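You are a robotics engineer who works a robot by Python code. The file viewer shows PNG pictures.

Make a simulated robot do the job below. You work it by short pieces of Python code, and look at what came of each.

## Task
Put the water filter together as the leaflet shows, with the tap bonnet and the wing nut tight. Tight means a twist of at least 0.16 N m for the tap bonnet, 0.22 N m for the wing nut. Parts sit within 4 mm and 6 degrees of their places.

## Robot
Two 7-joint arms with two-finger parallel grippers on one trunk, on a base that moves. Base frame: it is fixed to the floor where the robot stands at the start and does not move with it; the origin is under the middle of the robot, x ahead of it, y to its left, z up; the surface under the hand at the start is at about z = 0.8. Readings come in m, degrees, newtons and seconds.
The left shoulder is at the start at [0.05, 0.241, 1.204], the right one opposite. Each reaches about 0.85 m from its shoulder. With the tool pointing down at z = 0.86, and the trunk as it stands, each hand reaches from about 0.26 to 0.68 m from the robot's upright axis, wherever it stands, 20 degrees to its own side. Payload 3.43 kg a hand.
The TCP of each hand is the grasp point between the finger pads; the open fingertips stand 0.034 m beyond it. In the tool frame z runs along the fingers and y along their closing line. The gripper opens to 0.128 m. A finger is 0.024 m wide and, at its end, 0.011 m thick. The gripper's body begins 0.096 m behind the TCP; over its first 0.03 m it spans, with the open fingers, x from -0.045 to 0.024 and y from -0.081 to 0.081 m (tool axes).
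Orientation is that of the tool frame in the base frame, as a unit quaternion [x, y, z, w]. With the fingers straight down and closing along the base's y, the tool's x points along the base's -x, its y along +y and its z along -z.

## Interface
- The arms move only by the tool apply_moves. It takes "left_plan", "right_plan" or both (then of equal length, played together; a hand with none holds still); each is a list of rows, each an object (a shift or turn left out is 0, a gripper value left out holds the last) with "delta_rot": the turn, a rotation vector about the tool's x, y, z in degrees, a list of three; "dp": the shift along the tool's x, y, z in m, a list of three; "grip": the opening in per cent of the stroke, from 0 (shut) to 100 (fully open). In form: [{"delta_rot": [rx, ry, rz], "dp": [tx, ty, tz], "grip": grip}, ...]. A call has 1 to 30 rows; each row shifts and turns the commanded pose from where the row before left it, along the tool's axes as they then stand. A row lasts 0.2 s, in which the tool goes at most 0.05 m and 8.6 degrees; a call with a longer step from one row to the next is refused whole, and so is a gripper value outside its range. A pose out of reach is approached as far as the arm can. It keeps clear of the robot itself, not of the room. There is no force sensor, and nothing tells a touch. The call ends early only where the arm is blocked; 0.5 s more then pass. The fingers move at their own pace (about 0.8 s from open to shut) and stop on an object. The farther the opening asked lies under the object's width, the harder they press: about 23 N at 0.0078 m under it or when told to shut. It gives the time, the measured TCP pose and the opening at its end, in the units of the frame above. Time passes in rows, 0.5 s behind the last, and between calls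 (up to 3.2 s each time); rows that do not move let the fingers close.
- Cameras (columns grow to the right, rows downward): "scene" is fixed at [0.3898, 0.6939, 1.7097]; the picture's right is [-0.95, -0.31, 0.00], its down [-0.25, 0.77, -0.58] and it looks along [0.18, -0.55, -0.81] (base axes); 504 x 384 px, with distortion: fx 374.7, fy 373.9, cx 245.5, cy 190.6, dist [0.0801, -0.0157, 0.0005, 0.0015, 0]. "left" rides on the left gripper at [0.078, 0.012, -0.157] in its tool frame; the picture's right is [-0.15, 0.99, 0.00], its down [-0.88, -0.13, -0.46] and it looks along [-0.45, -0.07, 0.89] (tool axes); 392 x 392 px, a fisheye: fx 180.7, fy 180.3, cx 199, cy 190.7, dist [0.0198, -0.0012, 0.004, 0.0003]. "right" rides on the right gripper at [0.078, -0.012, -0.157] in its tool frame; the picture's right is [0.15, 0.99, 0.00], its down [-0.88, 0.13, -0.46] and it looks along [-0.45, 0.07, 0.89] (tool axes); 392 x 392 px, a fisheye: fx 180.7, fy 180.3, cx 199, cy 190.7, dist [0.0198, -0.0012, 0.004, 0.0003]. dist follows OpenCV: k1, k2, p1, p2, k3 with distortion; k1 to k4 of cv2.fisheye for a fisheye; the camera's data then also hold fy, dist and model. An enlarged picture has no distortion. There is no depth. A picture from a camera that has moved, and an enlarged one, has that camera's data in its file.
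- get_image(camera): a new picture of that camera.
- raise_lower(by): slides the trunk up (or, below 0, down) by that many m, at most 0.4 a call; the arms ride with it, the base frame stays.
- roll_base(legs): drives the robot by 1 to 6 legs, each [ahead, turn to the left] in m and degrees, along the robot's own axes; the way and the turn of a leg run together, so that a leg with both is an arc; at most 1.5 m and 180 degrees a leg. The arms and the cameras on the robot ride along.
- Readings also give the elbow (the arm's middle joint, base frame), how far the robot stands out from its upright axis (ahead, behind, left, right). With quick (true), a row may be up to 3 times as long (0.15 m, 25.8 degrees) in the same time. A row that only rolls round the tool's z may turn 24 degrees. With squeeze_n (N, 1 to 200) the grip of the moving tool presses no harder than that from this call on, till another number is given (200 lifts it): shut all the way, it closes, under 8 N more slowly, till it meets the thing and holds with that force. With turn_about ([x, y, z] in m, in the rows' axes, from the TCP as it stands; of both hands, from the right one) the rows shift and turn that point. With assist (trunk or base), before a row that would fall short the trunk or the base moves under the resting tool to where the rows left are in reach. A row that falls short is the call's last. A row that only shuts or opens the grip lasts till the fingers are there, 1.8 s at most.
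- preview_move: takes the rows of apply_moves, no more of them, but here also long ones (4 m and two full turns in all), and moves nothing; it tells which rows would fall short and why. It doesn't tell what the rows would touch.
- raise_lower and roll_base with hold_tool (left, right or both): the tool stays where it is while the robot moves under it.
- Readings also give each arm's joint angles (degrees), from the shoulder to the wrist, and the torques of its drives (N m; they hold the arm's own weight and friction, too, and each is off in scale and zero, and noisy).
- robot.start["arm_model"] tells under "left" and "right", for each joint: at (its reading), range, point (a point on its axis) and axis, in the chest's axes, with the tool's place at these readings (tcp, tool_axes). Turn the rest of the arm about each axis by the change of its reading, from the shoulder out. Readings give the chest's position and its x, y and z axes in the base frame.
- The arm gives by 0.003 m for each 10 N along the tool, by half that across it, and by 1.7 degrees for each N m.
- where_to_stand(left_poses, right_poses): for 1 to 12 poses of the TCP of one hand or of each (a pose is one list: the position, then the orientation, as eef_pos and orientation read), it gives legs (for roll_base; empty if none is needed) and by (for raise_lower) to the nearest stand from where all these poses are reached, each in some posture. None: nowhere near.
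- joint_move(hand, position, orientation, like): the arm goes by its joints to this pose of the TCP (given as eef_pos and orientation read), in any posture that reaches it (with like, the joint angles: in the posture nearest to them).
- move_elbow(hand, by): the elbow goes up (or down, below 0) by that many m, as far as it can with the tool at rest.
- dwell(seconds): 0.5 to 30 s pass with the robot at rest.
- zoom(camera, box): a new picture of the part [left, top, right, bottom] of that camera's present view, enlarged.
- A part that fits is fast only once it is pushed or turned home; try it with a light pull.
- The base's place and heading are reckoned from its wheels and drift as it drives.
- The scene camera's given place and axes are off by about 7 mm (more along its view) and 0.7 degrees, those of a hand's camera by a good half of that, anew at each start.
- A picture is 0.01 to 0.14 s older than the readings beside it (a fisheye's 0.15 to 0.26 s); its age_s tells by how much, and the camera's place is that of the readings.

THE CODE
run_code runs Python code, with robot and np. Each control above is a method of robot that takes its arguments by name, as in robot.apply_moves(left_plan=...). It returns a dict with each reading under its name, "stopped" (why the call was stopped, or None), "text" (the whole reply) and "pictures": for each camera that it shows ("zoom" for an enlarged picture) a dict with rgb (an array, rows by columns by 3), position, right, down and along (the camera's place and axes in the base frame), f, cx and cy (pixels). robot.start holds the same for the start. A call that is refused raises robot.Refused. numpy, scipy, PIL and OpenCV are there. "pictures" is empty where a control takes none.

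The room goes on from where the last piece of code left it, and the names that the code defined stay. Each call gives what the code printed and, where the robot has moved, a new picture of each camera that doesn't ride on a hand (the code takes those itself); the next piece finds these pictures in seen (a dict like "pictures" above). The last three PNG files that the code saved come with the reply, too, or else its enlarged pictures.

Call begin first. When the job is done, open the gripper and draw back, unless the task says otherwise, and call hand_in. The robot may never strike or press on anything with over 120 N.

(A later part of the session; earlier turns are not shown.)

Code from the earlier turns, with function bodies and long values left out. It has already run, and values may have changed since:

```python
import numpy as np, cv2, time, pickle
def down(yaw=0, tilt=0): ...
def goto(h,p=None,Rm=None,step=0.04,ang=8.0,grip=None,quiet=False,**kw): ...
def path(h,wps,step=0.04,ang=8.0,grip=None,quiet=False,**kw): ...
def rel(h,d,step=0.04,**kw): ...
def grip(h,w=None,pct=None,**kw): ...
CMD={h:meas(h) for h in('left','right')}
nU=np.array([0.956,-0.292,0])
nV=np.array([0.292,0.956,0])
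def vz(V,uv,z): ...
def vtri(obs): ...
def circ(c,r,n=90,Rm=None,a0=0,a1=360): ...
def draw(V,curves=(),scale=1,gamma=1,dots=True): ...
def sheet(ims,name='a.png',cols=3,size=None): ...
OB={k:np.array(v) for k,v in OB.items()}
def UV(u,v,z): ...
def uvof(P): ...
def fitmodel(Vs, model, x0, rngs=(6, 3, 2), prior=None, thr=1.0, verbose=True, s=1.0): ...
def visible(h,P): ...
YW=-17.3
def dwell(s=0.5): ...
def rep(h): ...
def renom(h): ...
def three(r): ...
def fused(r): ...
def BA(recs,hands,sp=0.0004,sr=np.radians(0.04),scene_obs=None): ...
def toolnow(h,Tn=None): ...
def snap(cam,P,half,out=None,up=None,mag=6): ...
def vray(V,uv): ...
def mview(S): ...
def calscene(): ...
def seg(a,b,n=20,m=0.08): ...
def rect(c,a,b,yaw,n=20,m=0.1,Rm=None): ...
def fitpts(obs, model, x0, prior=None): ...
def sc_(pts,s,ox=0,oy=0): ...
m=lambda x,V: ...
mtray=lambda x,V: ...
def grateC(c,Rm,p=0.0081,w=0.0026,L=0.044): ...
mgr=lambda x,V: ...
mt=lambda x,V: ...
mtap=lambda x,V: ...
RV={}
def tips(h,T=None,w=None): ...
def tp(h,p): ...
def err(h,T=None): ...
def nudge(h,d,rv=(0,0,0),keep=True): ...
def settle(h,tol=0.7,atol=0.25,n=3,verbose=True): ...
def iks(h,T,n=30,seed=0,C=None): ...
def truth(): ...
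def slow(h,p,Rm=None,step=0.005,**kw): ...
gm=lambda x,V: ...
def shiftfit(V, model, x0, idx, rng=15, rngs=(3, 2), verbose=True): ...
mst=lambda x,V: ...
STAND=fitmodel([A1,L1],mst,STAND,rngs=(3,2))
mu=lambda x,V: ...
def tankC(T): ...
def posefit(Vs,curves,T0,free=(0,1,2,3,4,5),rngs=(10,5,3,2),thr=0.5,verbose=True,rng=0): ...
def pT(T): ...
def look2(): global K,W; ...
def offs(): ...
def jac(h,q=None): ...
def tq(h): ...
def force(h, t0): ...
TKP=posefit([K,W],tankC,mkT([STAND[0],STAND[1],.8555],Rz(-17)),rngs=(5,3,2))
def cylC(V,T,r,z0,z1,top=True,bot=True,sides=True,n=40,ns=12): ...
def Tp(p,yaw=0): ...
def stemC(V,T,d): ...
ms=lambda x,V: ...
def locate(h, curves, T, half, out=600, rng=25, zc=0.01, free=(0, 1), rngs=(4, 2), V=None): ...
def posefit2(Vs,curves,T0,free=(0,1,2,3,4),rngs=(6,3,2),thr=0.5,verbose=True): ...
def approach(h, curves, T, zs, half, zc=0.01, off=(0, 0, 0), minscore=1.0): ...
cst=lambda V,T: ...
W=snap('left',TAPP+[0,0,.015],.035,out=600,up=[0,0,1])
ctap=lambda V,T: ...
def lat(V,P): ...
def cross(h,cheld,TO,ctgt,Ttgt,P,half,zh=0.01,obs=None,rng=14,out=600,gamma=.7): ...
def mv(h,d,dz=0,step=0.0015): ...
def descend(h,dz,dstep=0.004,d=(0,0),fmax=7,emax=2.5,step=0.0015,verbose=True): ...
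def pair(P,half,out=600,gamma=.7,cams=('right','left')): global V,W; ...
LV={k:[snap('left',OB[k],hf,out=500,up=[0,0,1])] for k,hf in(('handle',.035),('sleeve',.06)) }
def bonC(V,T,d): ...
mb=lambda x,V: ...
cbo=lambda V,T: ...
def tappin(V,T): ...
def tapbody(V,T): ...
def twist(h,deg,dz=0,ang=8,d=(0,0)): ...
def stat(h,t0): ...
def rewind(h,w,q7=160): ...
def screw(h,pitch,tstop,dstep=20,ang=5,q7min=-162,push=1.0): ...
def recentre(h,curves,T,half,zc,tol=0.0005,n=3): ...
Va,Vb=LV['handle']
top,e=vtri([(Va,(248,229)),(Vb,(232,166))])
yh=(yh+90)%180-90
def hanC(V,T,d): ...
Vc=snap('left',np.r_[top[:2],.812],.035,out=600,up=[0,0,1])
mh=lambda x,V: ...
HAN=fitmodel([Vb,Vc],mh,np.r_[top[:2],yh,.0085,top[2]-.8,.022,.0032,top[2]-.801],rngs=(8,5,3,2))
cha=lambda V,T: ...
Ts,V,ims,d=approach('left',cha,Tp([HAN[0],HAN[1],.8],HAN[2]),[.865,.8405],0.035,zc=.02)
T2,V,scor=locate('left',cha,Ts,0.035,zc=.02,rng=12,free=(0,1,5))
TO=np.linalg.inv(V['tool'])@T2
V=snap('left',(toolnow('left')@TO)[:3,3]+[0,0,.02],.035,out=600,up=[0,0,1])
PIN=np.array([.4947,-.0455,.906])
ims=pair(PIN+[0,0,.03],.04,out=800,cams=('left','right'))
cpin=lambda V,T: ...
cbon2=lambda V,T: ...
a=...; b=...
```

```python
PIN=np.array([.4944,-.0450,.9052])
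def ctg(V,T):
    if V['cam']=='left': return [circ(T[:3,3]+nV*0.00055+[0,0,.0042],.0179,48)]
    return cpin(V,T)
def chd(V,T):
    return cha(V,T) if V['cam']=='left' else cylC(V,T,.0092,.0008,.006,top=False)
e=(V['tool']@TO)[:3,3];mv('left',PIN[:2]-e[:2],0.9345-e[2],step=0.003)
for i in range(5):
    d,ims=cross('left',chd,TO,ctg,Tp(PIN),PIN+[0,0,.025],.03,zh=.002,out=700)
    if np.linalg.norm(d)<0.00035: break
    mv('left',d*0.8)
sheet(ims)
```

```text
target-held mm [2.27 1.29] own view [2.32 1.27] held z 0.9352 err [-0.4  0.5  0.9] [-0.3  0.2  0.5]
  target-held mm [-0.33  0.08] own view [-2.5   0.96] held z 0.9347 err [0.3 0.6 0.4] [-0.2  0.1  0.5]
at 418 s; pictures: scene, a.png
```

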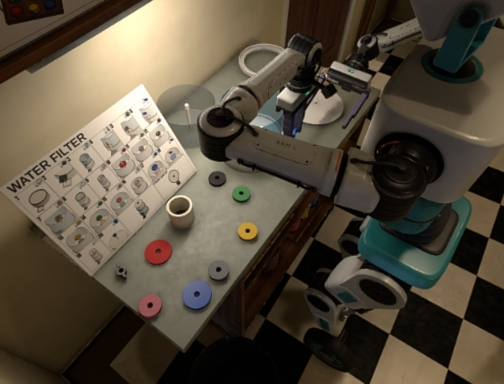

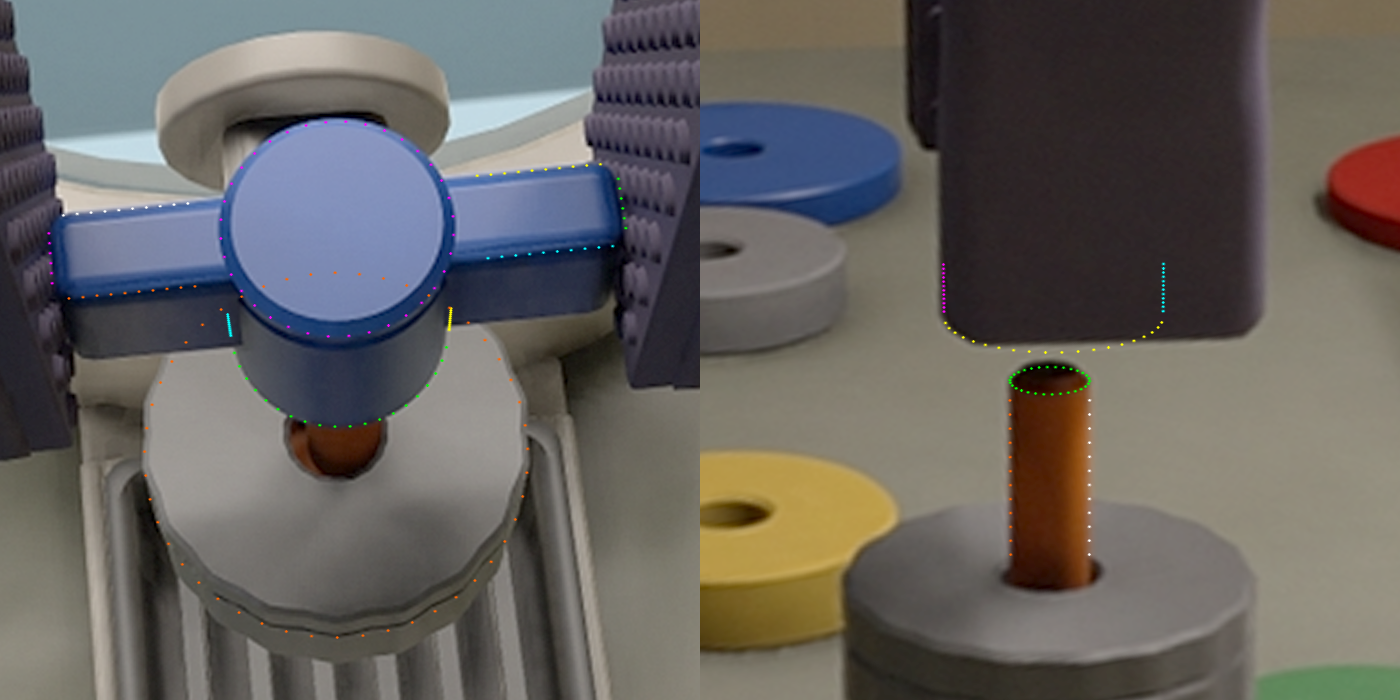

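```python
mv('left',-nU[:2]*0.0011-nV[:2]*0.0003,-0.002)
ims=pair(PIN+[0,0,.025],.03,out=700,cams=('left','right'));Th=V['tool']@TO;print(Th[:3,3])
b,_,s2=locate(None,lambda V,T:[circ(T[:3,3]+[0,0,.0042],.0179,30,None,100,250),circ(T[:3,3]+[0,0,.0045],.0046,16,None,100,250)],Tp(PIN+nV*.0006),0,V=V,zc=.004,rng=20);print(b[:3,3],uvof(b[:3,3]-Th[:3,3]))
sheet([draw(V,[circ(b[:3,3]+[0,0,.0042],.0179,48)]+cha(V,Th),gamma=.7),ims[1]])
```

```text
[ 0.4942 -0.045   0.9328]
[ 0.4945 -0.0448  0.9052] [ 0.0003  0.0003 -0.0276]
at 419 s; pictures: scene, a.png
```

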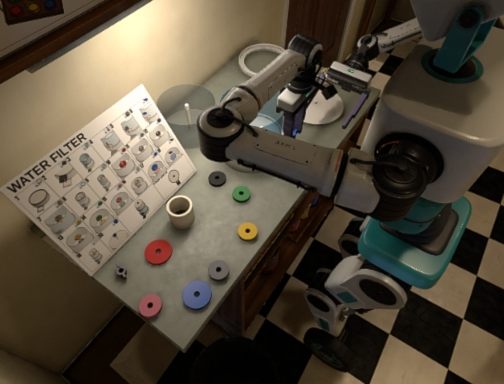

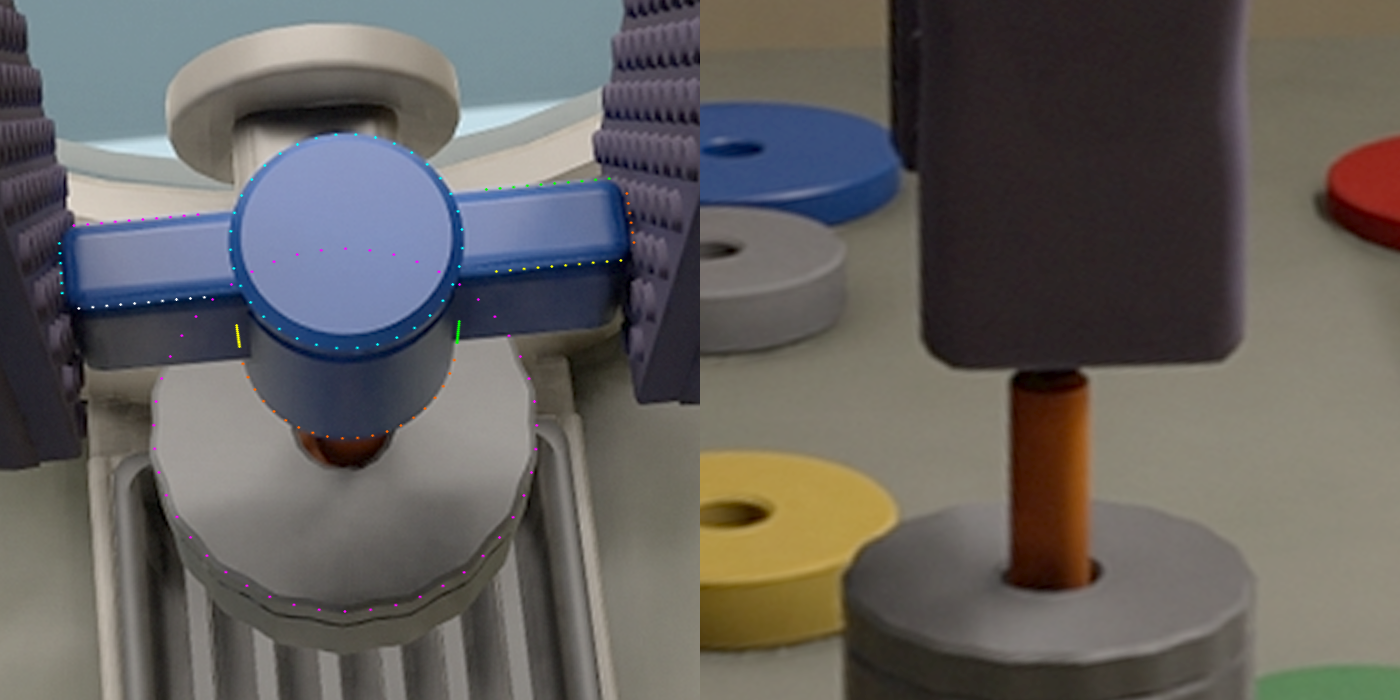

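```python
ok=descend('left',0.022,dstep=0.002,d=nU[:2]*0.0002-nV[:2]*0.0002,fmax=5,emax=1.5);print(ok)
print((toolnow('left')@TO)[:3,3])
ims=pair(PIN+[0,0,.015],.03,out=700,cams=('left','right'));sheet(ims)
```

```text
down 2.0 z 0.9722 err [1.  1.5 0.2] [-0.2  0.1  0.4] F [ 0.2 -0.5 -0.4]
  down 4.0 z 0.9705 err [0.6 2.1 0.5] [-0.3  0.1  0.6] F [ 0.2 -1.  -0.4]
  down 6.0 z 0.9680 err [-0.2  1.4  0. ] [-0.3  0.1  0.5] F [ 0.4 -0.8 -0.3]
  down 8.0 z 0.9657 err [ 0.4  1.5 -0.3] [-0.2  0.2  0.5] F [ 0.1 -1.7 -0.6]
  down 10.0 z 0.9647 err [0.5 1.1 0.8] [-0.3  0.1  0.5] F [ 0.5 -0.9 -0.4]
  down 12.0 z 0.9631 err [0.8 0.5 1.1] [-0.3  0.1  0.4] F [ 0.5 -1.7 -1.1]
  down 14.0 z 0.9607 err [0.3 0.2 0.7] [-0.2  0.2  0.5] F [ 0.7 -1.1 -0.9]
  down 16.0 z 0.9585 err [0.9 0.7 0.5] [-0.3  0.1  0.5] F [ 0.5 -1.6 -1.4]
  down 18.0 z 0.9567 err [0.9 1.  0.7] [-0.2  0.1  0.4] F [ 0.2 -1.9 -1.3]
  down 20.0 z 0.9542 err [1.  1.6 0.2] [-0.3  0.2  0.5] F [ 0.4 -1.6 -0.9]
  down 22.0 z 0.9532 err [1.1 1.6 1.2] [-0.2  0.1  0.4] F [ 0.9 -0.8 -0.5]
True
[ 0.4958 -0.0447  0.9115]
at 432 s; pictures: scene, a.png
```

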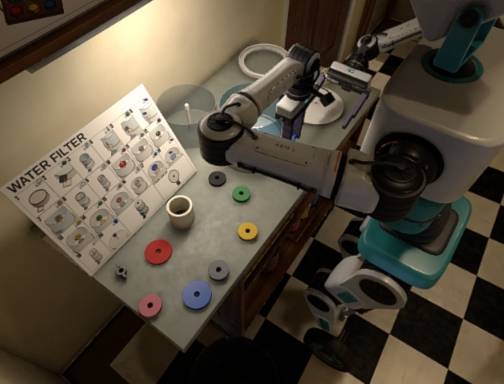

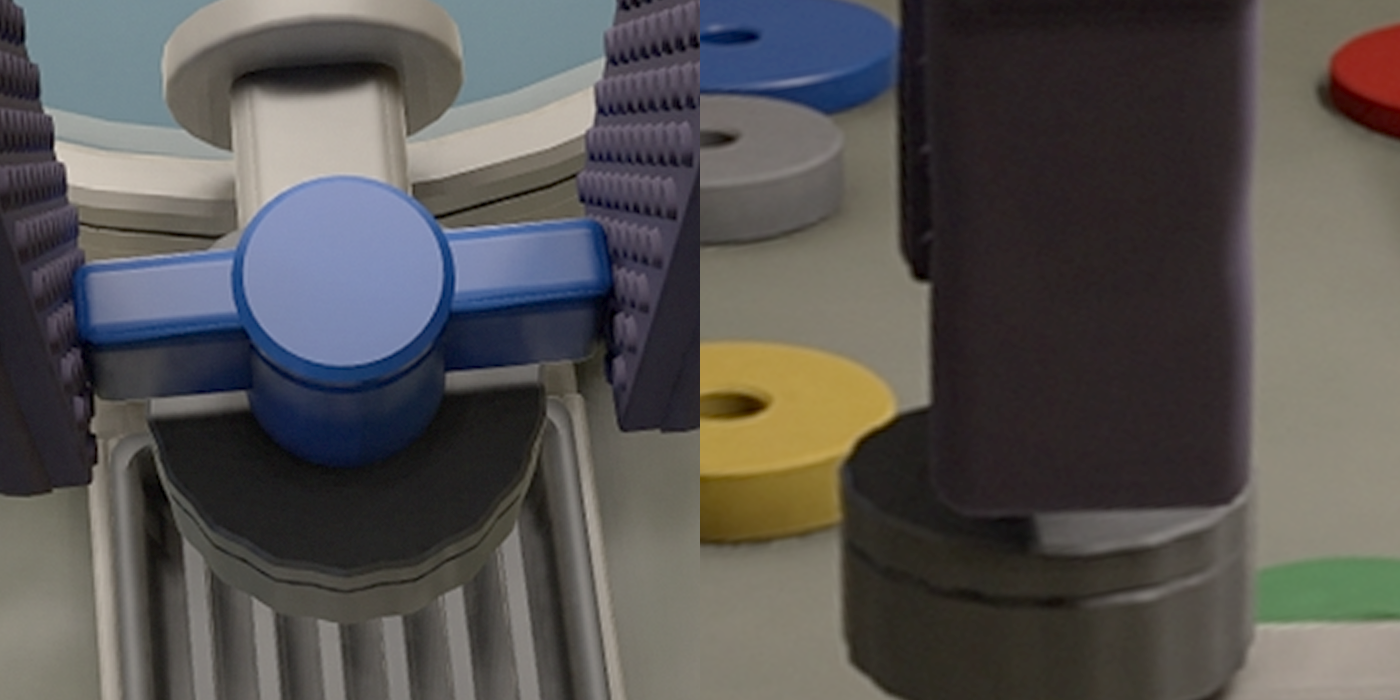

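```python
t00=tq('left')
ok=descend('left',0.008,dstep=0.001,fmax=9,emax=1.5,step=0.001);print(ok)
print((toolnow('left')@TO)[:3,3])
ims=pair(PIN+[0,0,.015],.03,out=600,cams=('left','right'))
W2=snap('right',[.58,-.07,.88],0.17,out=600,up=[0,0,1]);sheet(ims+[W2])
```

```text
down 1.0 z 0.9530 err [-0.8  1.6  2.1] [-0.3  0.1  0.5] F [ 0.2 -0.4 -0. ]
  down 2.0 z 0.9518 err [0.5 1.7 1.8] [-0.2  0.2  0.4] F [ 0.3  0.1 -0.2]
  down 3.0 z 0.9520 err [0.7 2.  3. ] [-0.1  0.1  0.4] F [0.  0.5 2.7]
  down 4.0 z 0.9520 err [0.6 2.  4. ] [-0.1  0.1  0.4] F [-0.2 -0.4  4.2]
  down 5.0 z 0.9521 err [0.5 1.4 5.1] [-0.1  0.2  0.5] F [-0.9  1.4  6.7]
  down 6.0 z 0.9521 err [0.4 1.4 6.1] [-0.1  0.2  0.6] F [-0.9  2.7  8.9]
  down 7.0 z 0.9514 err [0.1 1.9 6.4] [-0.1  0.1  0.6] F [-2.8  3.6 13.6]
False
[ 0.4949 -0.0443  0.9097]
at 439 s; pictures: scene, a.png
```

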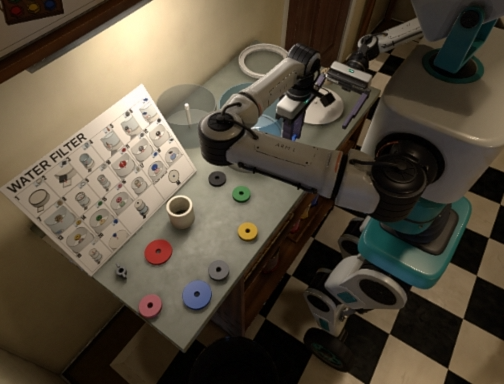

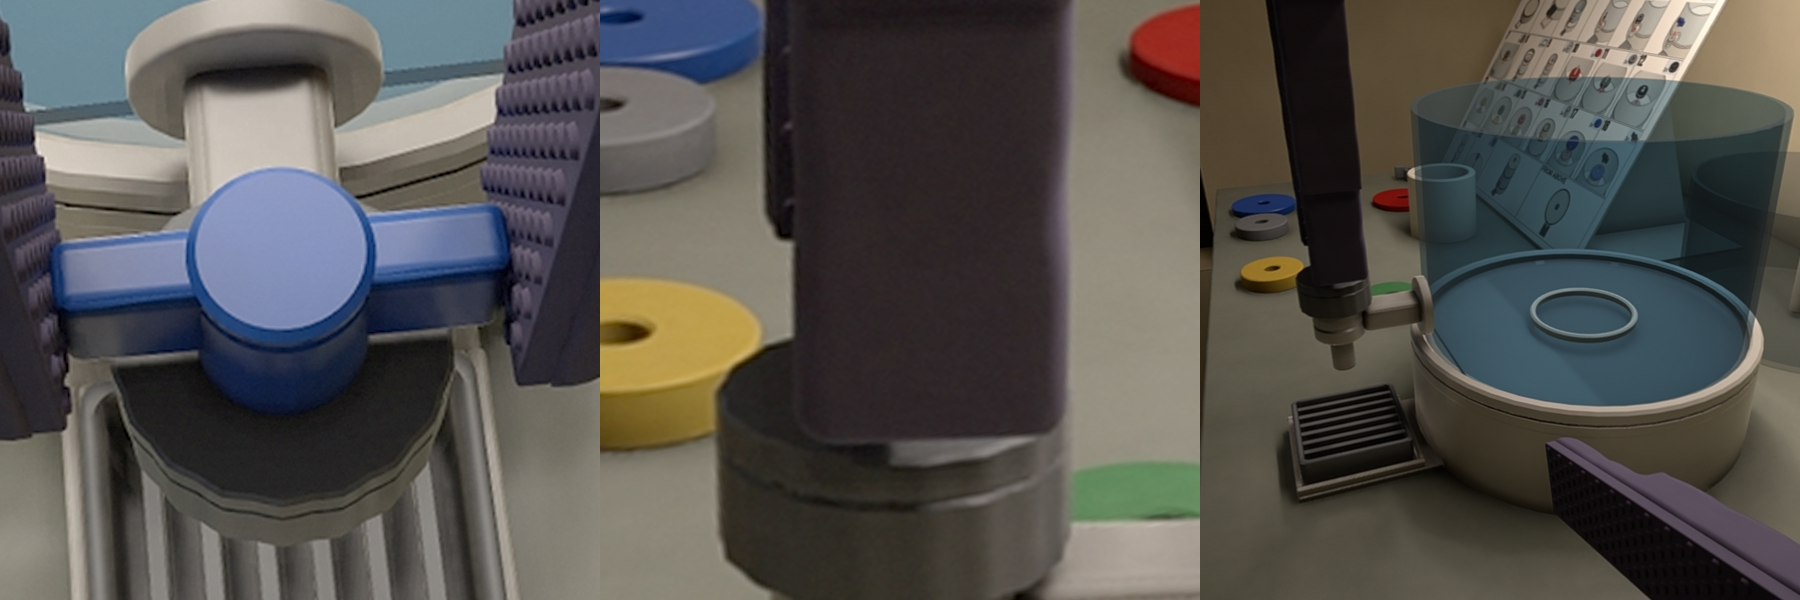

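```python
mv('left',[0,0],0.005);stat('left',t00)
for i in range(4): mv('left',[0,0],0.001,step=0.001);stat('left',t00)
ims=pair(PIN+[0,0,.015],.03,out=600,cams=('left','right'));sheet(ims)
```

```text
q7 -86 z 0.9527 err [0.4 1.  2.7] [-0.2  0.2  0.6] F [0.1 0.2 4.4] t7 -0.07 w 0.0429
  q7 -86 z 0.9527 err [0.5 1.  1.7] [-0.2  0.2  0.6] F [ 0.1 -1.1 -0.5] t7 -0.09 w 0.0429
  q7 -86 z 0.9524 err [-0.1  0.5  0.4] [-0.1  0.3  0.6] F [-0.9  2.3 -1.9] t7 -0.11 w 0.0429
  q7 -86 z 0.9532 err [0.8 0.7 0.3] [-0.   0.4  0.6] F [ 0.3 -1.6 -4.5] t7 -0.08 w 0.0429
  q7 -86 z 0.9547 err [0.5 1.4 0.7] [-0.   0.4  0.5] F [-0.  -1.  -4.1] t7 -0.08 w 0.0429
at 444 s; pictures: scene, a.png
```

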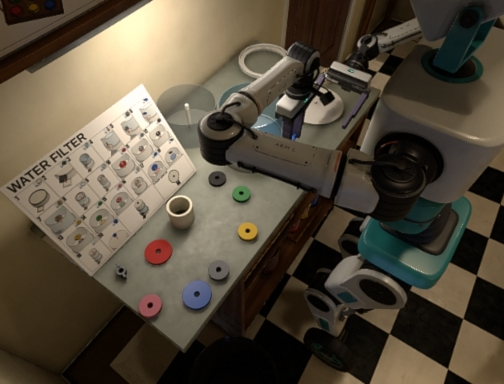

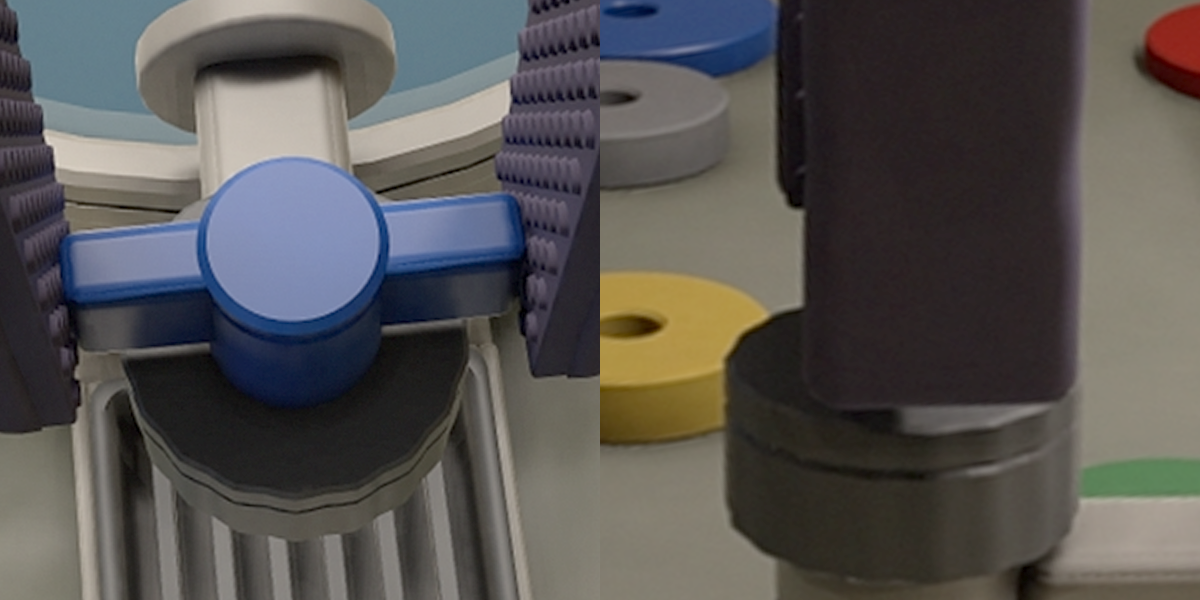

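```python
mv('left',[0,0],-0.0035,step=0.001);stat('left',t00)
grip('left',w=0.058);rel('left',[0,0,.07],step=0.008);dwell()
goto('left',UV(.47,.24,1.03),down(YW+30,-10),step=0.02);dwell()
K=snap('left',[.58,-.07,.89],0.17,out=900,up=[0,0,1]);W2=snap('right',[.58,-.07,.88],0.17,out=900,up=[0,0,1])
T_=posefit([K,W2],lambda T:tankC(T)[:4],TKP,free=(0,1,2,3,4),rngs=(10,5,3,2));print(pT(T_))
s=fitmodel([K,W2],mst,STAND,rngs=(8,4,2))
sheet([draw(X_,tankC(T_)[:4]+mst(s,0)) for X_ in(K,W2)])
```

```text
q7 -86 z 0.9526 err [-0.3  2.2  2.1] [-0.2  0.1  0.4] F [-0.2 -1.   1.7] t7 0.0 w 0.0429
left width 0.0584
left pos [ 0.4968 -0.0443  1.0217] yaw -17.0 z [-0.001 -0.004 -1.   ] err mm [1.2 2.3 1.2] deg [-0.23  0.03  0.28] w 0.0584 q [ 96  17 -84 109 -83  95 -86]
left pos [0.5168 0.0948 1.0308] yaw 13.1 z [-0.167 -0.045 -0.985] err mm [-2.6  2.6  0.8] deg [-0.35 -0.11  0.35] w 0.0584 q [ 94  47 -81 122 -72  95 -73]
  fit [ 0.6275 -1.838  -0.6758  0.2099 -0.058 ] res [['0.60/77', '0.39/83', '0.40/50', '0.29/50'], ['0.29/87', '0.57/76', '0.79/50', '0.46/50']]
p [ 0.629  -0.0878  0.8554] yaw -17.14 tilt [-0.09 -0.05]
  fit [ 0.6296 -0.0867  0.8634  0.1029  0.0955] res [['0.52/67', '0.27/70'], ['0.49/86', '0.35/86']]
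at 452 s; pictures: scene, a.png
```

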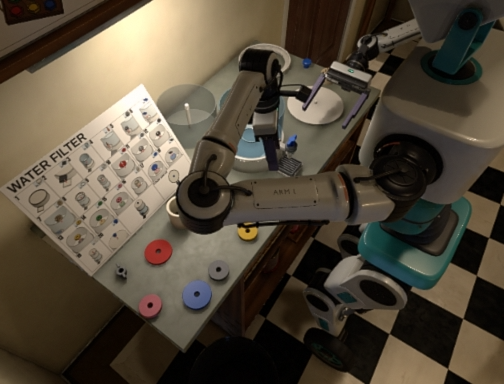

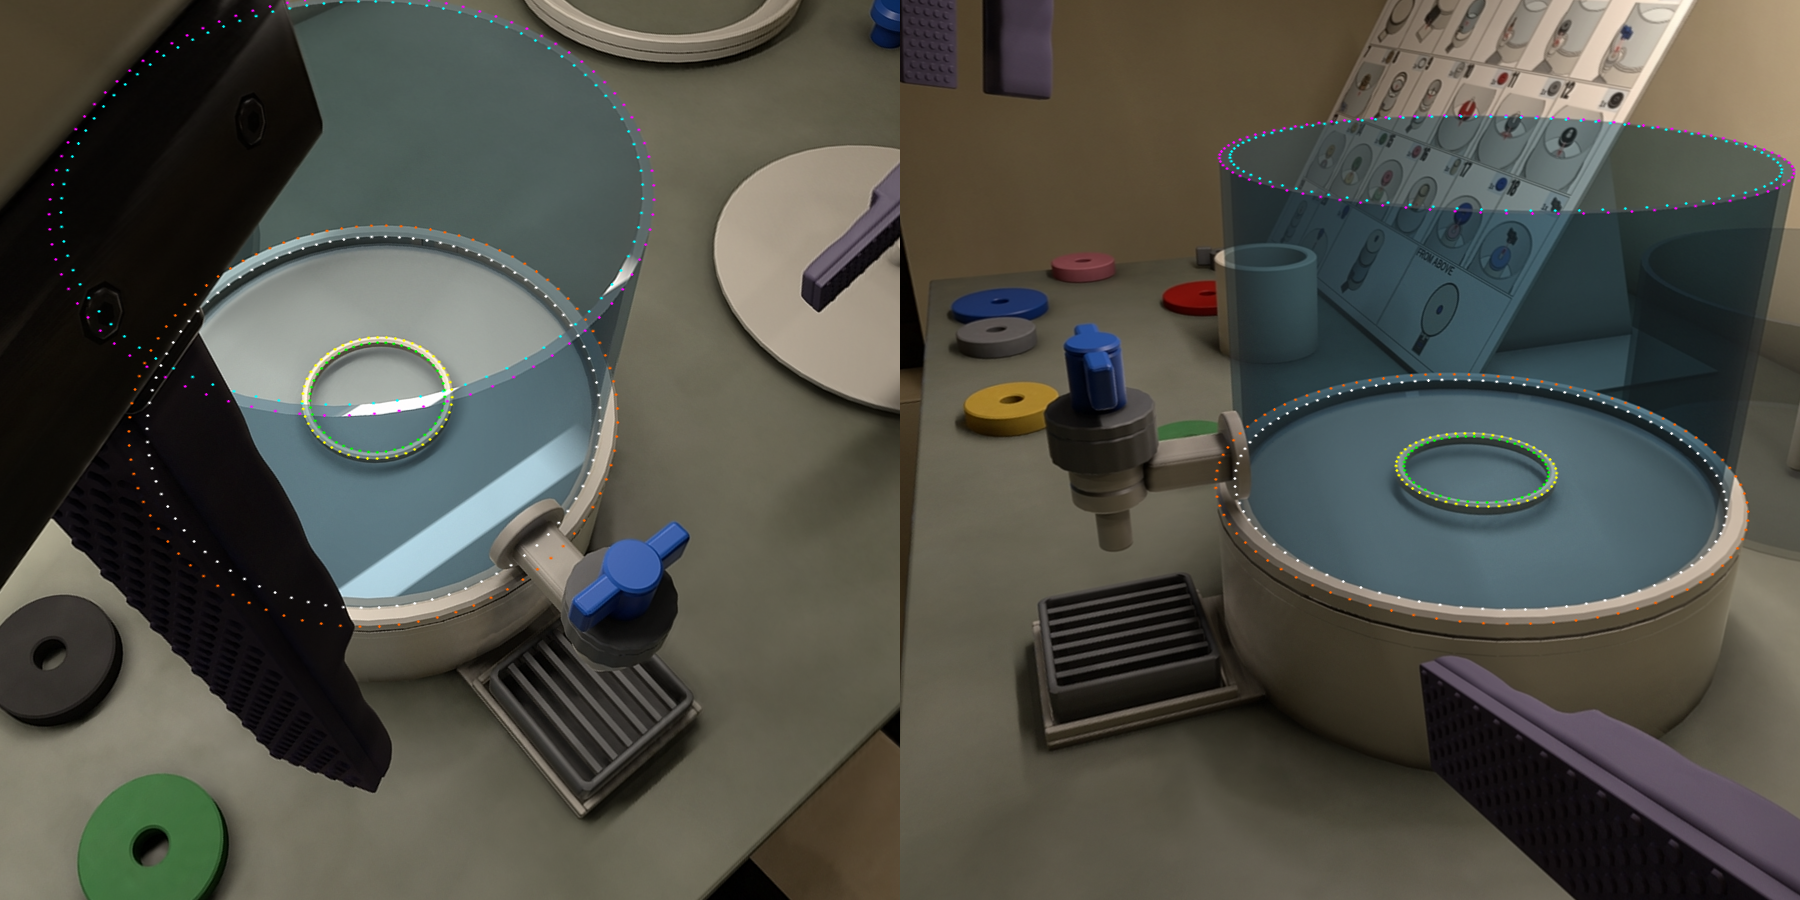

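```python
TKP=T_.copy();STAND=s.copy()
Va,Vb=RV['stone']
top,e=vtri([(Va,(267,216)),(Vb,(232,214))]);print(top,e)
msn=lambda x,V:cylC(V,Tp(np.r_[x[:2],.8]),x[2],0.001,x[3],n=60)
STN=fitmodel([Va,Vb],msn,np.r_[top[:2],.0275,top[2]-.8015],rngs=(10,6,3,2))
OBSL=(UV(.58,.36,.96),down(YW+90,-55))
path('left',[(UV(.50,.33,1.02),down(YW+60,-30)),OBSL],step=0.025,ang=6,grip=100)
path('right',[(UV(.50,-.2,1.0),down(YW-60,-25)),([STN[0],STN[1],.95],down(YW-20))],step=0.025,ang=6,grip=60)
csn=lambda V,T:cylC(V,T,STN[2],0.001,STN[3],n=60)
Ts,V,ims,d=approach('right',csn,Tp([STN[0],STN[1],.8]),[.90,.875],0.05,zc=.025)
for k,hf in(('knob',.04),('lid',.04),('ring',.13)):
    if visible('right',OB[k]): RV[k].append(snap('right',OB[k],hf,out=500,up=[0,0,1]))
sheet(ims+[draw(Va,msn(STN,Va))])
```

```text
[ 0.4637 -0.5011  0.8342] [0.8 0.8]
  fit [ 0.4641 -0.5011  0.0275  0.0325] res [['1.20/41', '0.13/12', '0.96/2', '0.61/19'], ['0.88/45', '0.37/12', '1.02/3', '1.15/26']]
left pos [0.6591 0.1776 0.9604] yaw 73.2 z [-0.237 -0.787 -0.57 ] err mm [-0.5  2.8  0.4] deg [-0.26 -0.02  0.47] w 0.1273 q [ 66  72 -79  89 -40  69 -91]
right pos [ 0.4651 -0.5021  0.9505] yaw -37.3 z [-0.004 -0.005 -1.   ] err mm [ 1.  -1.   0.5] deg [-0.29  0.22 -0.04] w 0.0769 q [  74   69  -72   92  -96   93 -138]
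  z 0.9001 part [ 0.4632 -0.5004  0.8   ] part-tool mm [-1.4 -1.5] score 1.9
  z 0.8752 part [ 0.4637 -0.5003  0.8   ] part-tool mm [-2.3  0.3] score 1.9
at 464 s; pictures: scene, a.png
```

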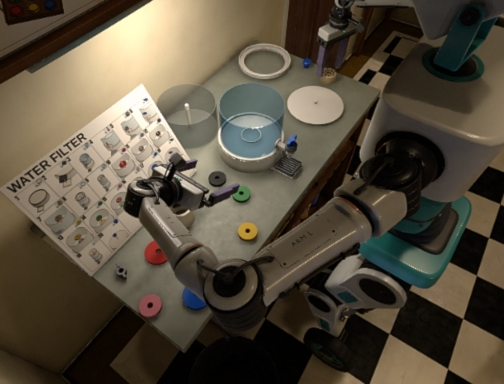

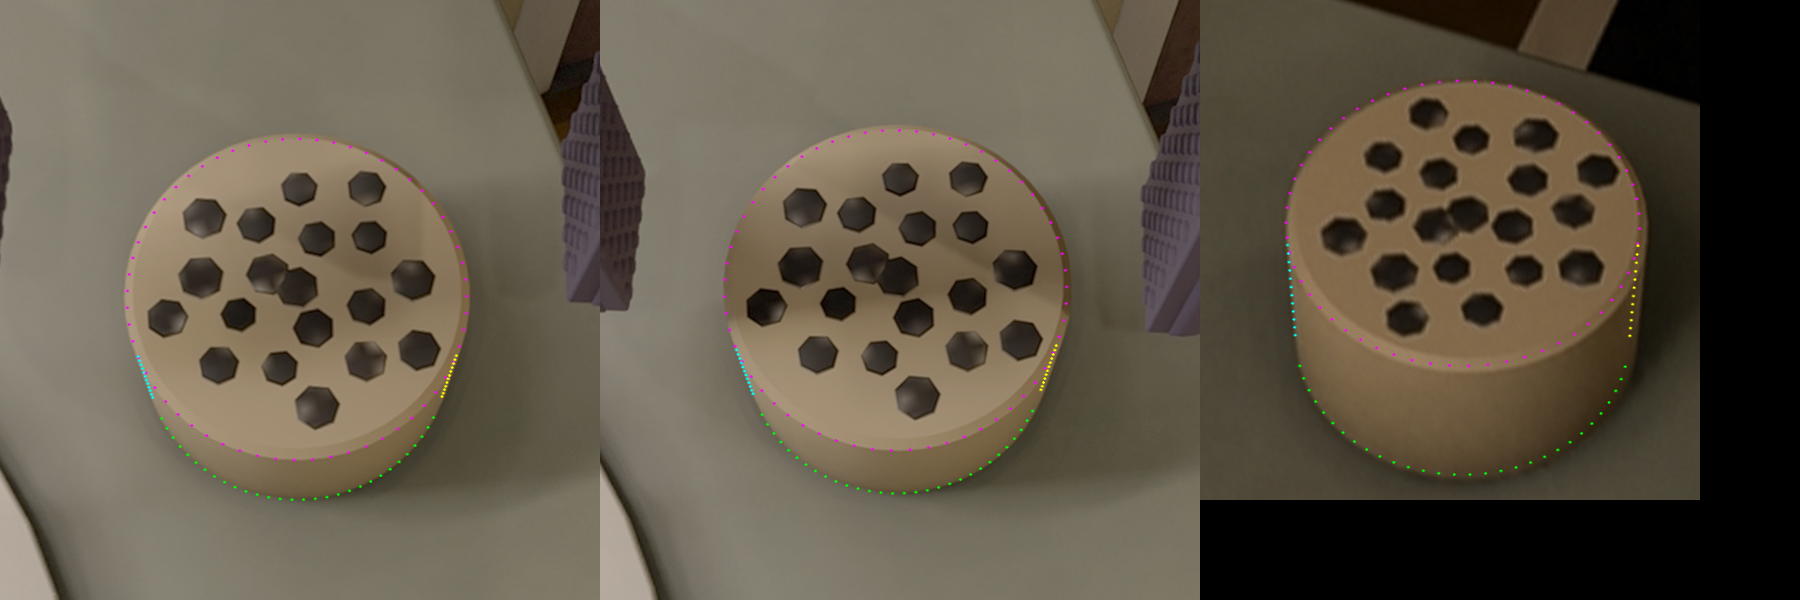

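```python
x=fitmodel([V],msn,np.r_[Ts[:2,3],.028,.0325],rngs=(4,3,2));STN=x
mv('right',d*.8)
slow('right',np.r_[CMD['right'][:2,3],.852]);dwell()
T2,V,scor=locate('right',csn,Ts,0.05,zc=.025,rng=20);d=T2[:3,3]-V['tool'][:3,3];print(d,scor);assert scor>1.2 and np.linalg.norm(d[:2])<.004
grip('right',w=0.062);grip('right',pct=0);dwell()
T2,V,scor=locate('right',csn,Ts,0.05,zc=.025,rng=20);TO=np.linalg.inv(V['tool'])@T2;print(TO[:3,3],scor);ims=[draw(V,csn(V,T2),gamma=.7)]
rel('right',[0,0,.04],step=0.008)
C=TKP[:3,3].copy()
path('right',[(UV(.58,-.33,1.08),None),(np.r_[C[:2],1.08],down(YW))],step=0.03)
goto('right',np.r_[C[:2],.96],step=0.012);slow('right',np.r_[C[:2],.932],step=0.004);dwell()
cring=lambda V,T:[circ(T[:3,3]+[0,0,.0097],.0317,60),circ(T[:3,3]+[0,0,.0097],.0286,60)]
d,im2=cross('right',csn,TO,cring,Tp(C),C+[0,0,.025],.05,zh=.02)
sheet(ims+im2)
```

```text
fit [ 0.4642 -0.5011  0.0281  0.0315] res [['0.10/59', '0.14/12', '0.19/12', '0.34/30']]
right pos [ 0.4631 -0.5022  0.8515] yaw -37.3 z [-0.005 -0.003 -1.   ] err mm [ 1.9 -0.3 -0.5] deg [-0.14  0.29 -0.04] w 0.0769 q [  64   67  -76   88 -100   80 -139]
[ 0.0009 -0.0003 -0.052 ] 2.454406275925422
right width 0.0622
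right width 0.0547
[-0.0008  0.      0.052 ] 2.115703864763172
right pos [ 0.4639 -0.501   0.8929] yaw -37.3 z [-0.004 -0.005 -1.   ] err mm [2.7 0.9 0.9] deg [-0.29  0.22 -0.04] w 0.0547 q [  67   68  -73   90  -98   86 -139]
right pos [ 0.6308 -0.0833  1.08  ] yaw -17.4 z [-0.001 -0.006 -1.   ] err mm [1.8 4.5 0. ] deg [-0.34  0.05 -0.06] w 0.0547 q [ 101    4  -85   69  -82  100 -114]
right pos [ 0.6311 -0.0856  0.9589] yaw -17.4 z [-0.003 -0.006 -1.   ] err mm [ 2.1  2.2 -1.1] deg [-0.32  0.16 -0.06] w 0.0547 q [  90    6  -91   74  -90   89 -113]
right pos [ 0.6311 -0.0875  0.9315] yaw -17.4 z [-0.003 -0.006 -1.   ] err mm [ 2.1  0.3 -0.5] deg [-0.32  0.16 -0.06] w 0.0547 q [  88    6  -93   74  -92   87 -113]
  target-held mm [-1.69 -0.88] own view [-2.24 -0.74] held z 0.8790 err [ 1.   1.1 -1. ] [-0.4  0.1  0.1]
at 480 s; pictures: scene, a.png
```

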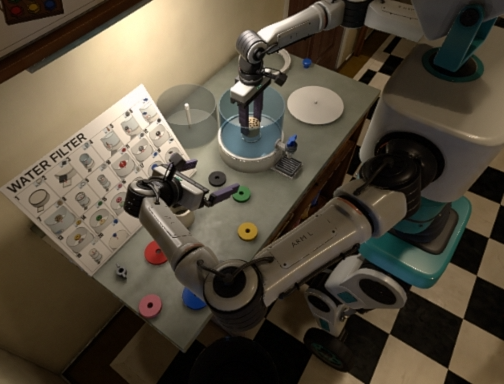

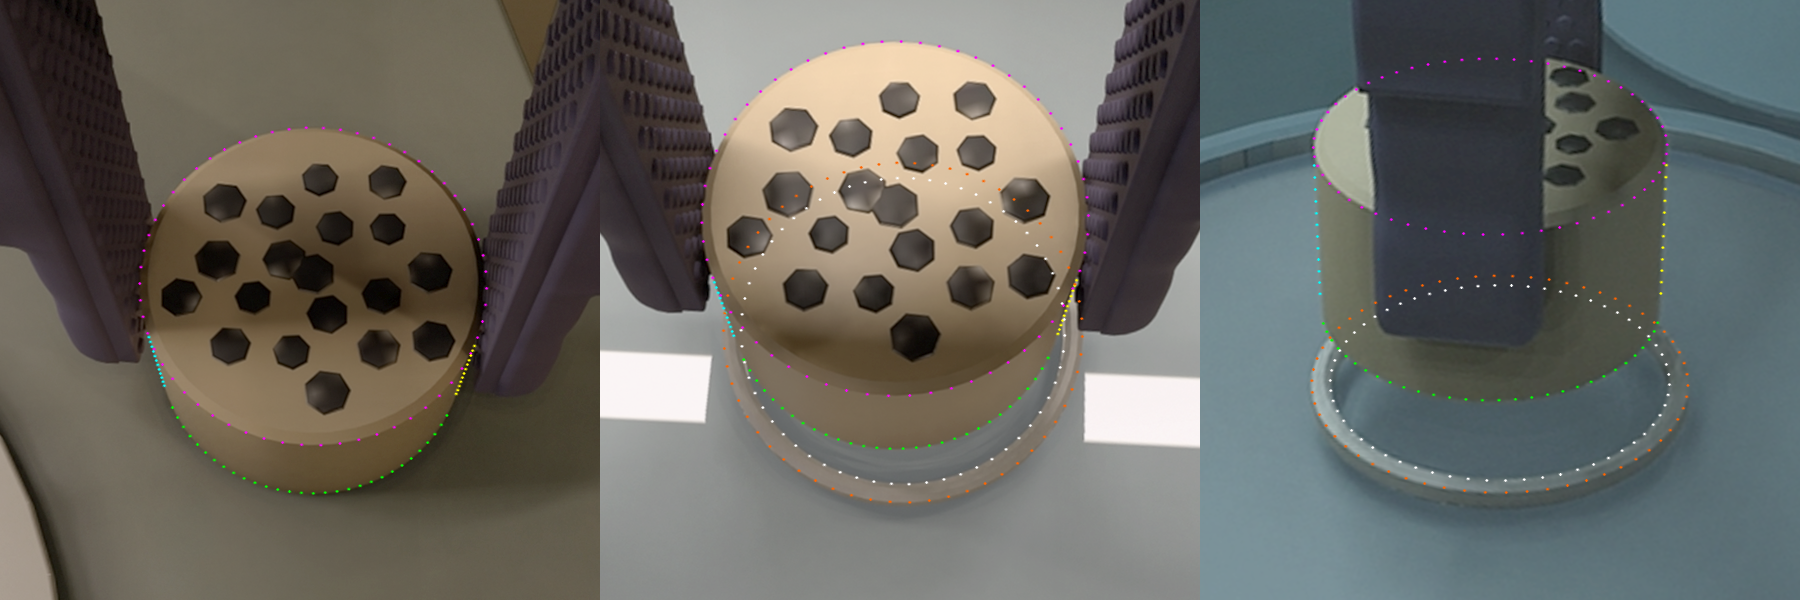

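```python
mv('right',d*.85,-0.010,step=0.002)
for i in range(4):
    d,ims=cross('right',csn,TO,cring,Tp(C),C+[0,0,.02],.05,zh=.02)
    if np.linalg.norm(d)<0.0005: break
    mv('right',d*0.8)
ok=descend('right',0.014,dstep=0.002,d=d*.6,fmax=4,emax=1.5);print(ok,(toolnow('right')@TO)[:3,3])
ims=pair(C+[0,0,.02],.05);sheet(ims)
```

```text
target-held mm [-0.4   0.05] own view [ 1.61 -0.45] held z 0.8686 err [ 1.2  1.4 -1.4] [-0.4  0.1 -0.1]
  down 2.0 z 0.9189 err [ 2.1  2.1 -1.1] [-0.4  0.1  0. ] F [ 2.8  1.6 -2.1]
  down 4.0 z 0.9164 err [ 1.2  1.3 -1.6] [-0.3  0.1  0.1] F [ 2.   0.2 -1. ]
  down 6.0 z 0.9144 err [ 1.1  2.1 -1.6] [-0.3  0.1  0.1] F [-0.1  0.1 -0.6]
  down 8.0 z 0.9122 err [ 0.8  1.7 -1.8] [-0.3  0.1  0. ] F [1.3 1.5 0.1]
  down 10.0 z 0.9123 err [1.5 1.6 0.3] [-0.4  0.1 -0. ] F [3.3 0.6 0.7]
  down 12.0 z 0.9124 err [1.5 1.9 2.4] [-0.4  0.1 -0. ] F [3.9 0.1 3.7]
  down 14.0 z 0.9127 err [2.2 1.4 4.7] [-0.4  0.1 -0. ] F [0.2 0.7 8.8]
False [ 0.6302 -0.0877  0.8607]
at 490 s; pictures: scene, a.png
```

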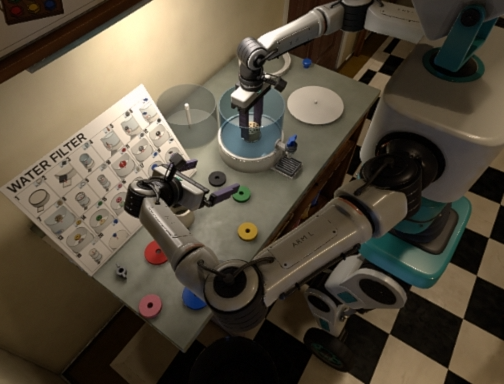

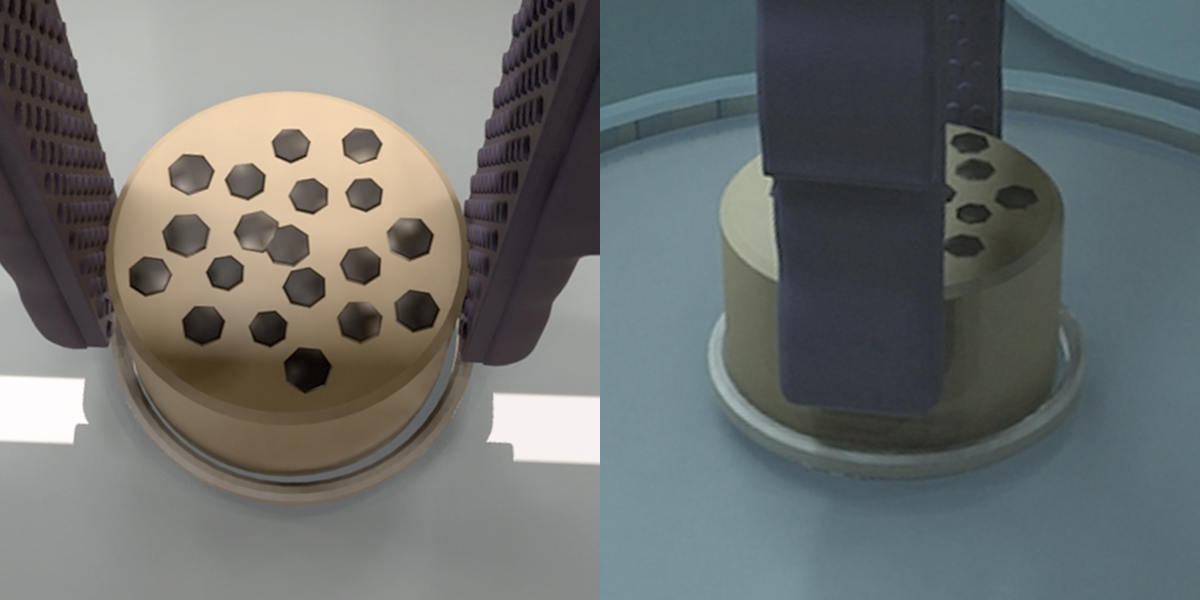

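```python
mv('right',[0,0],0.004);grip('right',w=0.07);rel('right',[0,0,.03],step=0.006);dwell()
ims=pair(C+[0,0,.02],.05,out=500)
goto('right',np.r_[C[:2],1.07],step=0.015)
goto('right',UV(.66,-.26,1.0),down(YW,12),step=0.03,grip=100);dwell()
R1=snap('right',OB['ring'],.125,out=900,up=[0,0,1]);RV['knob'].append(snap('right',OB['knob'],.04,out=500,up=[0,0,1]));RV['lid'].append(snap('right',OB['lid'],.04,out=500,up=[0,0,1]))
R2=snap('left',OB['ring'],.125,out=900,up=[0,0,1])
sheet(ims);sheet([draw(R1,gamma=.7),draw(R2,gamma=.7)],'b.png')
```

```text
right width 0.0698
right pos [ 0.6299 -0.0862  0.9427] yaw -17.4 z [-0.003 -0.004 -1.   ] err mm [2.5 2.4 0.7] deg [-0.21  0.15 -0.06] w 0.0698 q [  88    7  -92   74  -91   88 -113]
right pos [ 0.631  -0.0863  1.0715] yaw -17.4 z [-0.003 -0.004 -1.   ] err mm [2.  1.5 1.5] deg [-0.21  0.15 -0.06] w 0.0698 q [ 100    5  -85   70  -83  100 -114]
right pos [ 0.5571 -0.4419  0.9998] yaw -17.2 z [ 0.198 -0.062 -0.978] err mm [ 2.1 -0.6 -0.2] deg [-0.03  0.04  0.06] w 0.1275 q [  91   60  -87   94  -96   84 -146]
at 500 s; pictures: scene, a.png, b.png
```

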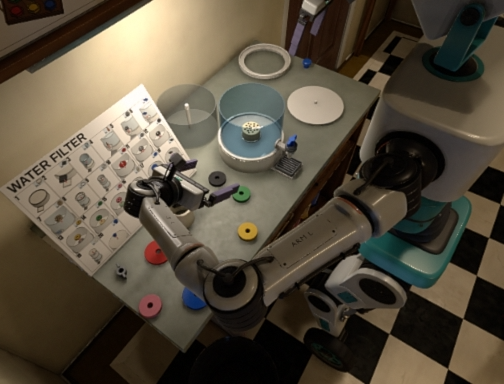

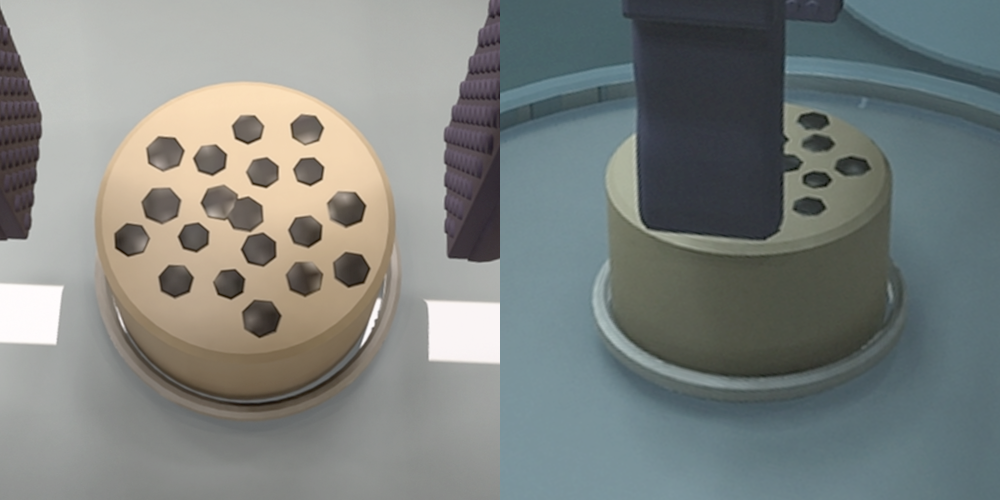

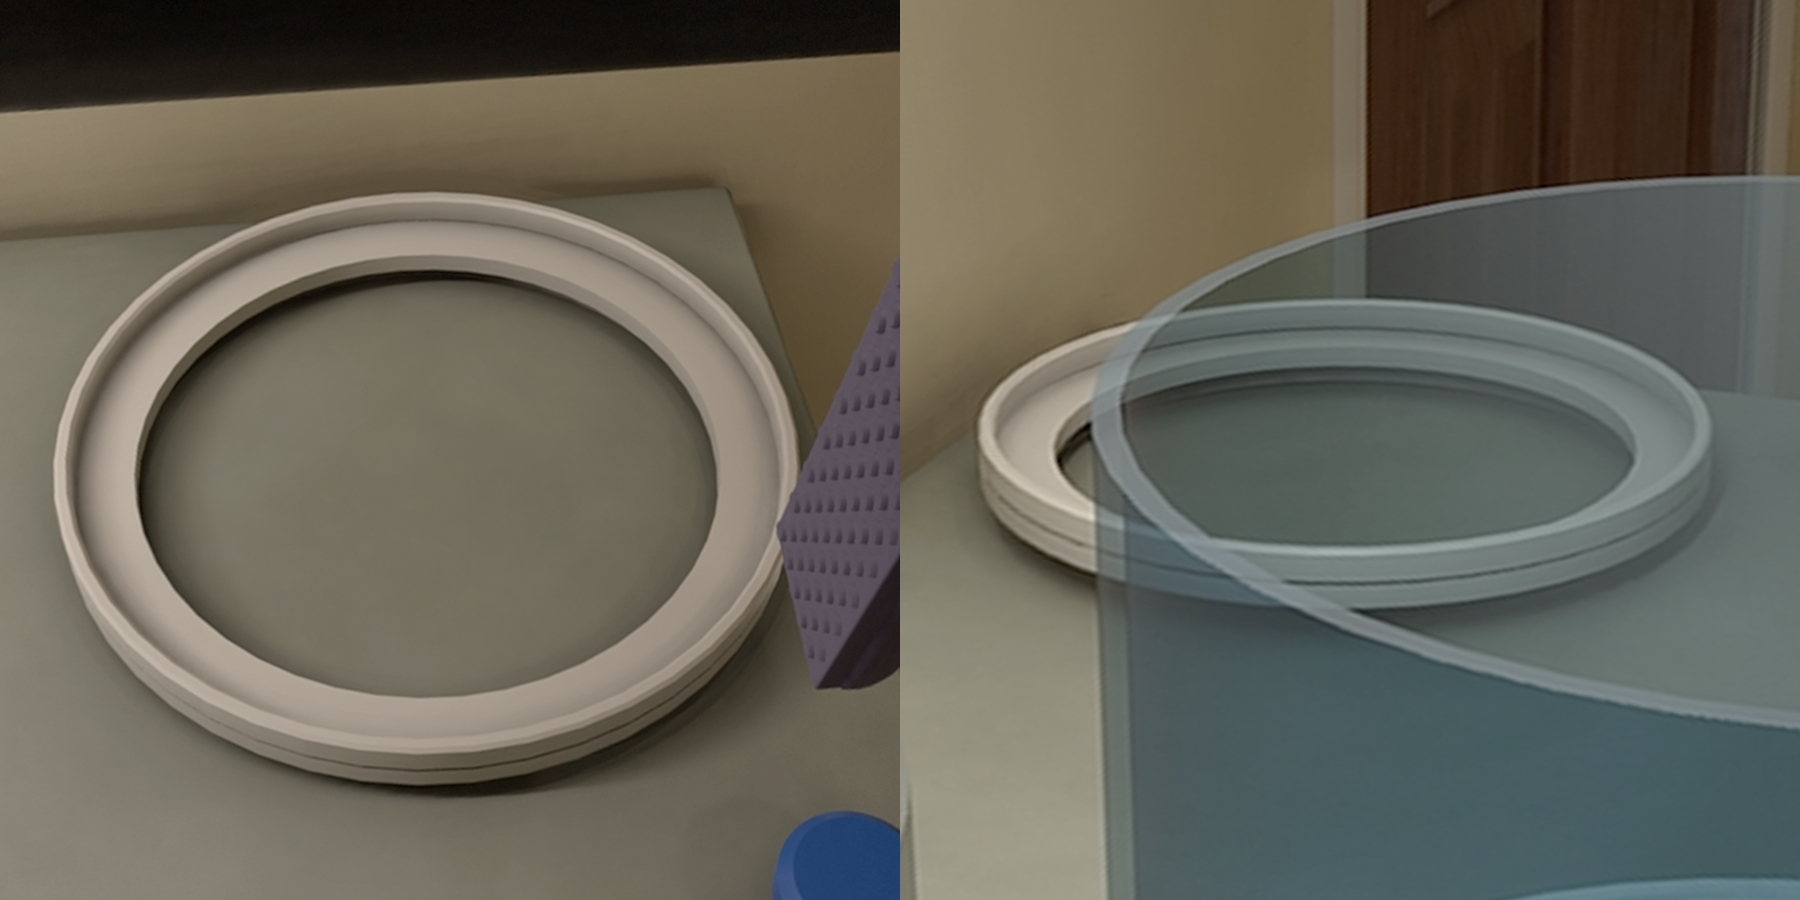

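```python
def mr(x,V):
    c=np.r_[x[:2],0]
    return [circ(c+[0,0,x[2]],x[3]),circ(c+[0,0,x[2]],x[4]),circ(c+[0,0,x[5]],x[6]),circ(c+[0,0,x[7]],x[6]),circ(c+[0,0,x[7]],x[3])]
x=fitpts([(R1,0,[(54,470),(430,192),(800,470),(425,750)]),(R2,0,[(78,440),(450,297),(813,435)]),(R1,1,[(65,470),(425,738)]),(R2,1,[(93,440),(798,435)]),
 (R1,2,[(135,480),(718,480),(428,255),(428,696)]),(R2,2,[(150,455),(738,452),(445,345)]),(R1,3,[(428,270)]),(R2,3,[(445,365)]),(R1,4,[(425,783)]),(R2,4,[(440,608)])],mr,[.714,-.525,.82,.1,.096,.812,.08,.806])
RING=x
sheet([draw(R1,mr(x,0),gamma=.7),draw(R2,mr(x,0),gamma=.7)],'b.png')
print(uvof(np.r_[x[:2],0]))
```

```text
pts [ 0.7167 -0.522   0.8228  0.1003  0.0968  0.8142  0.0802  0.8081] rms 0.99
[ 0.8376 -0.2897  0.    ]
at 500 s; pictures: b.png
```

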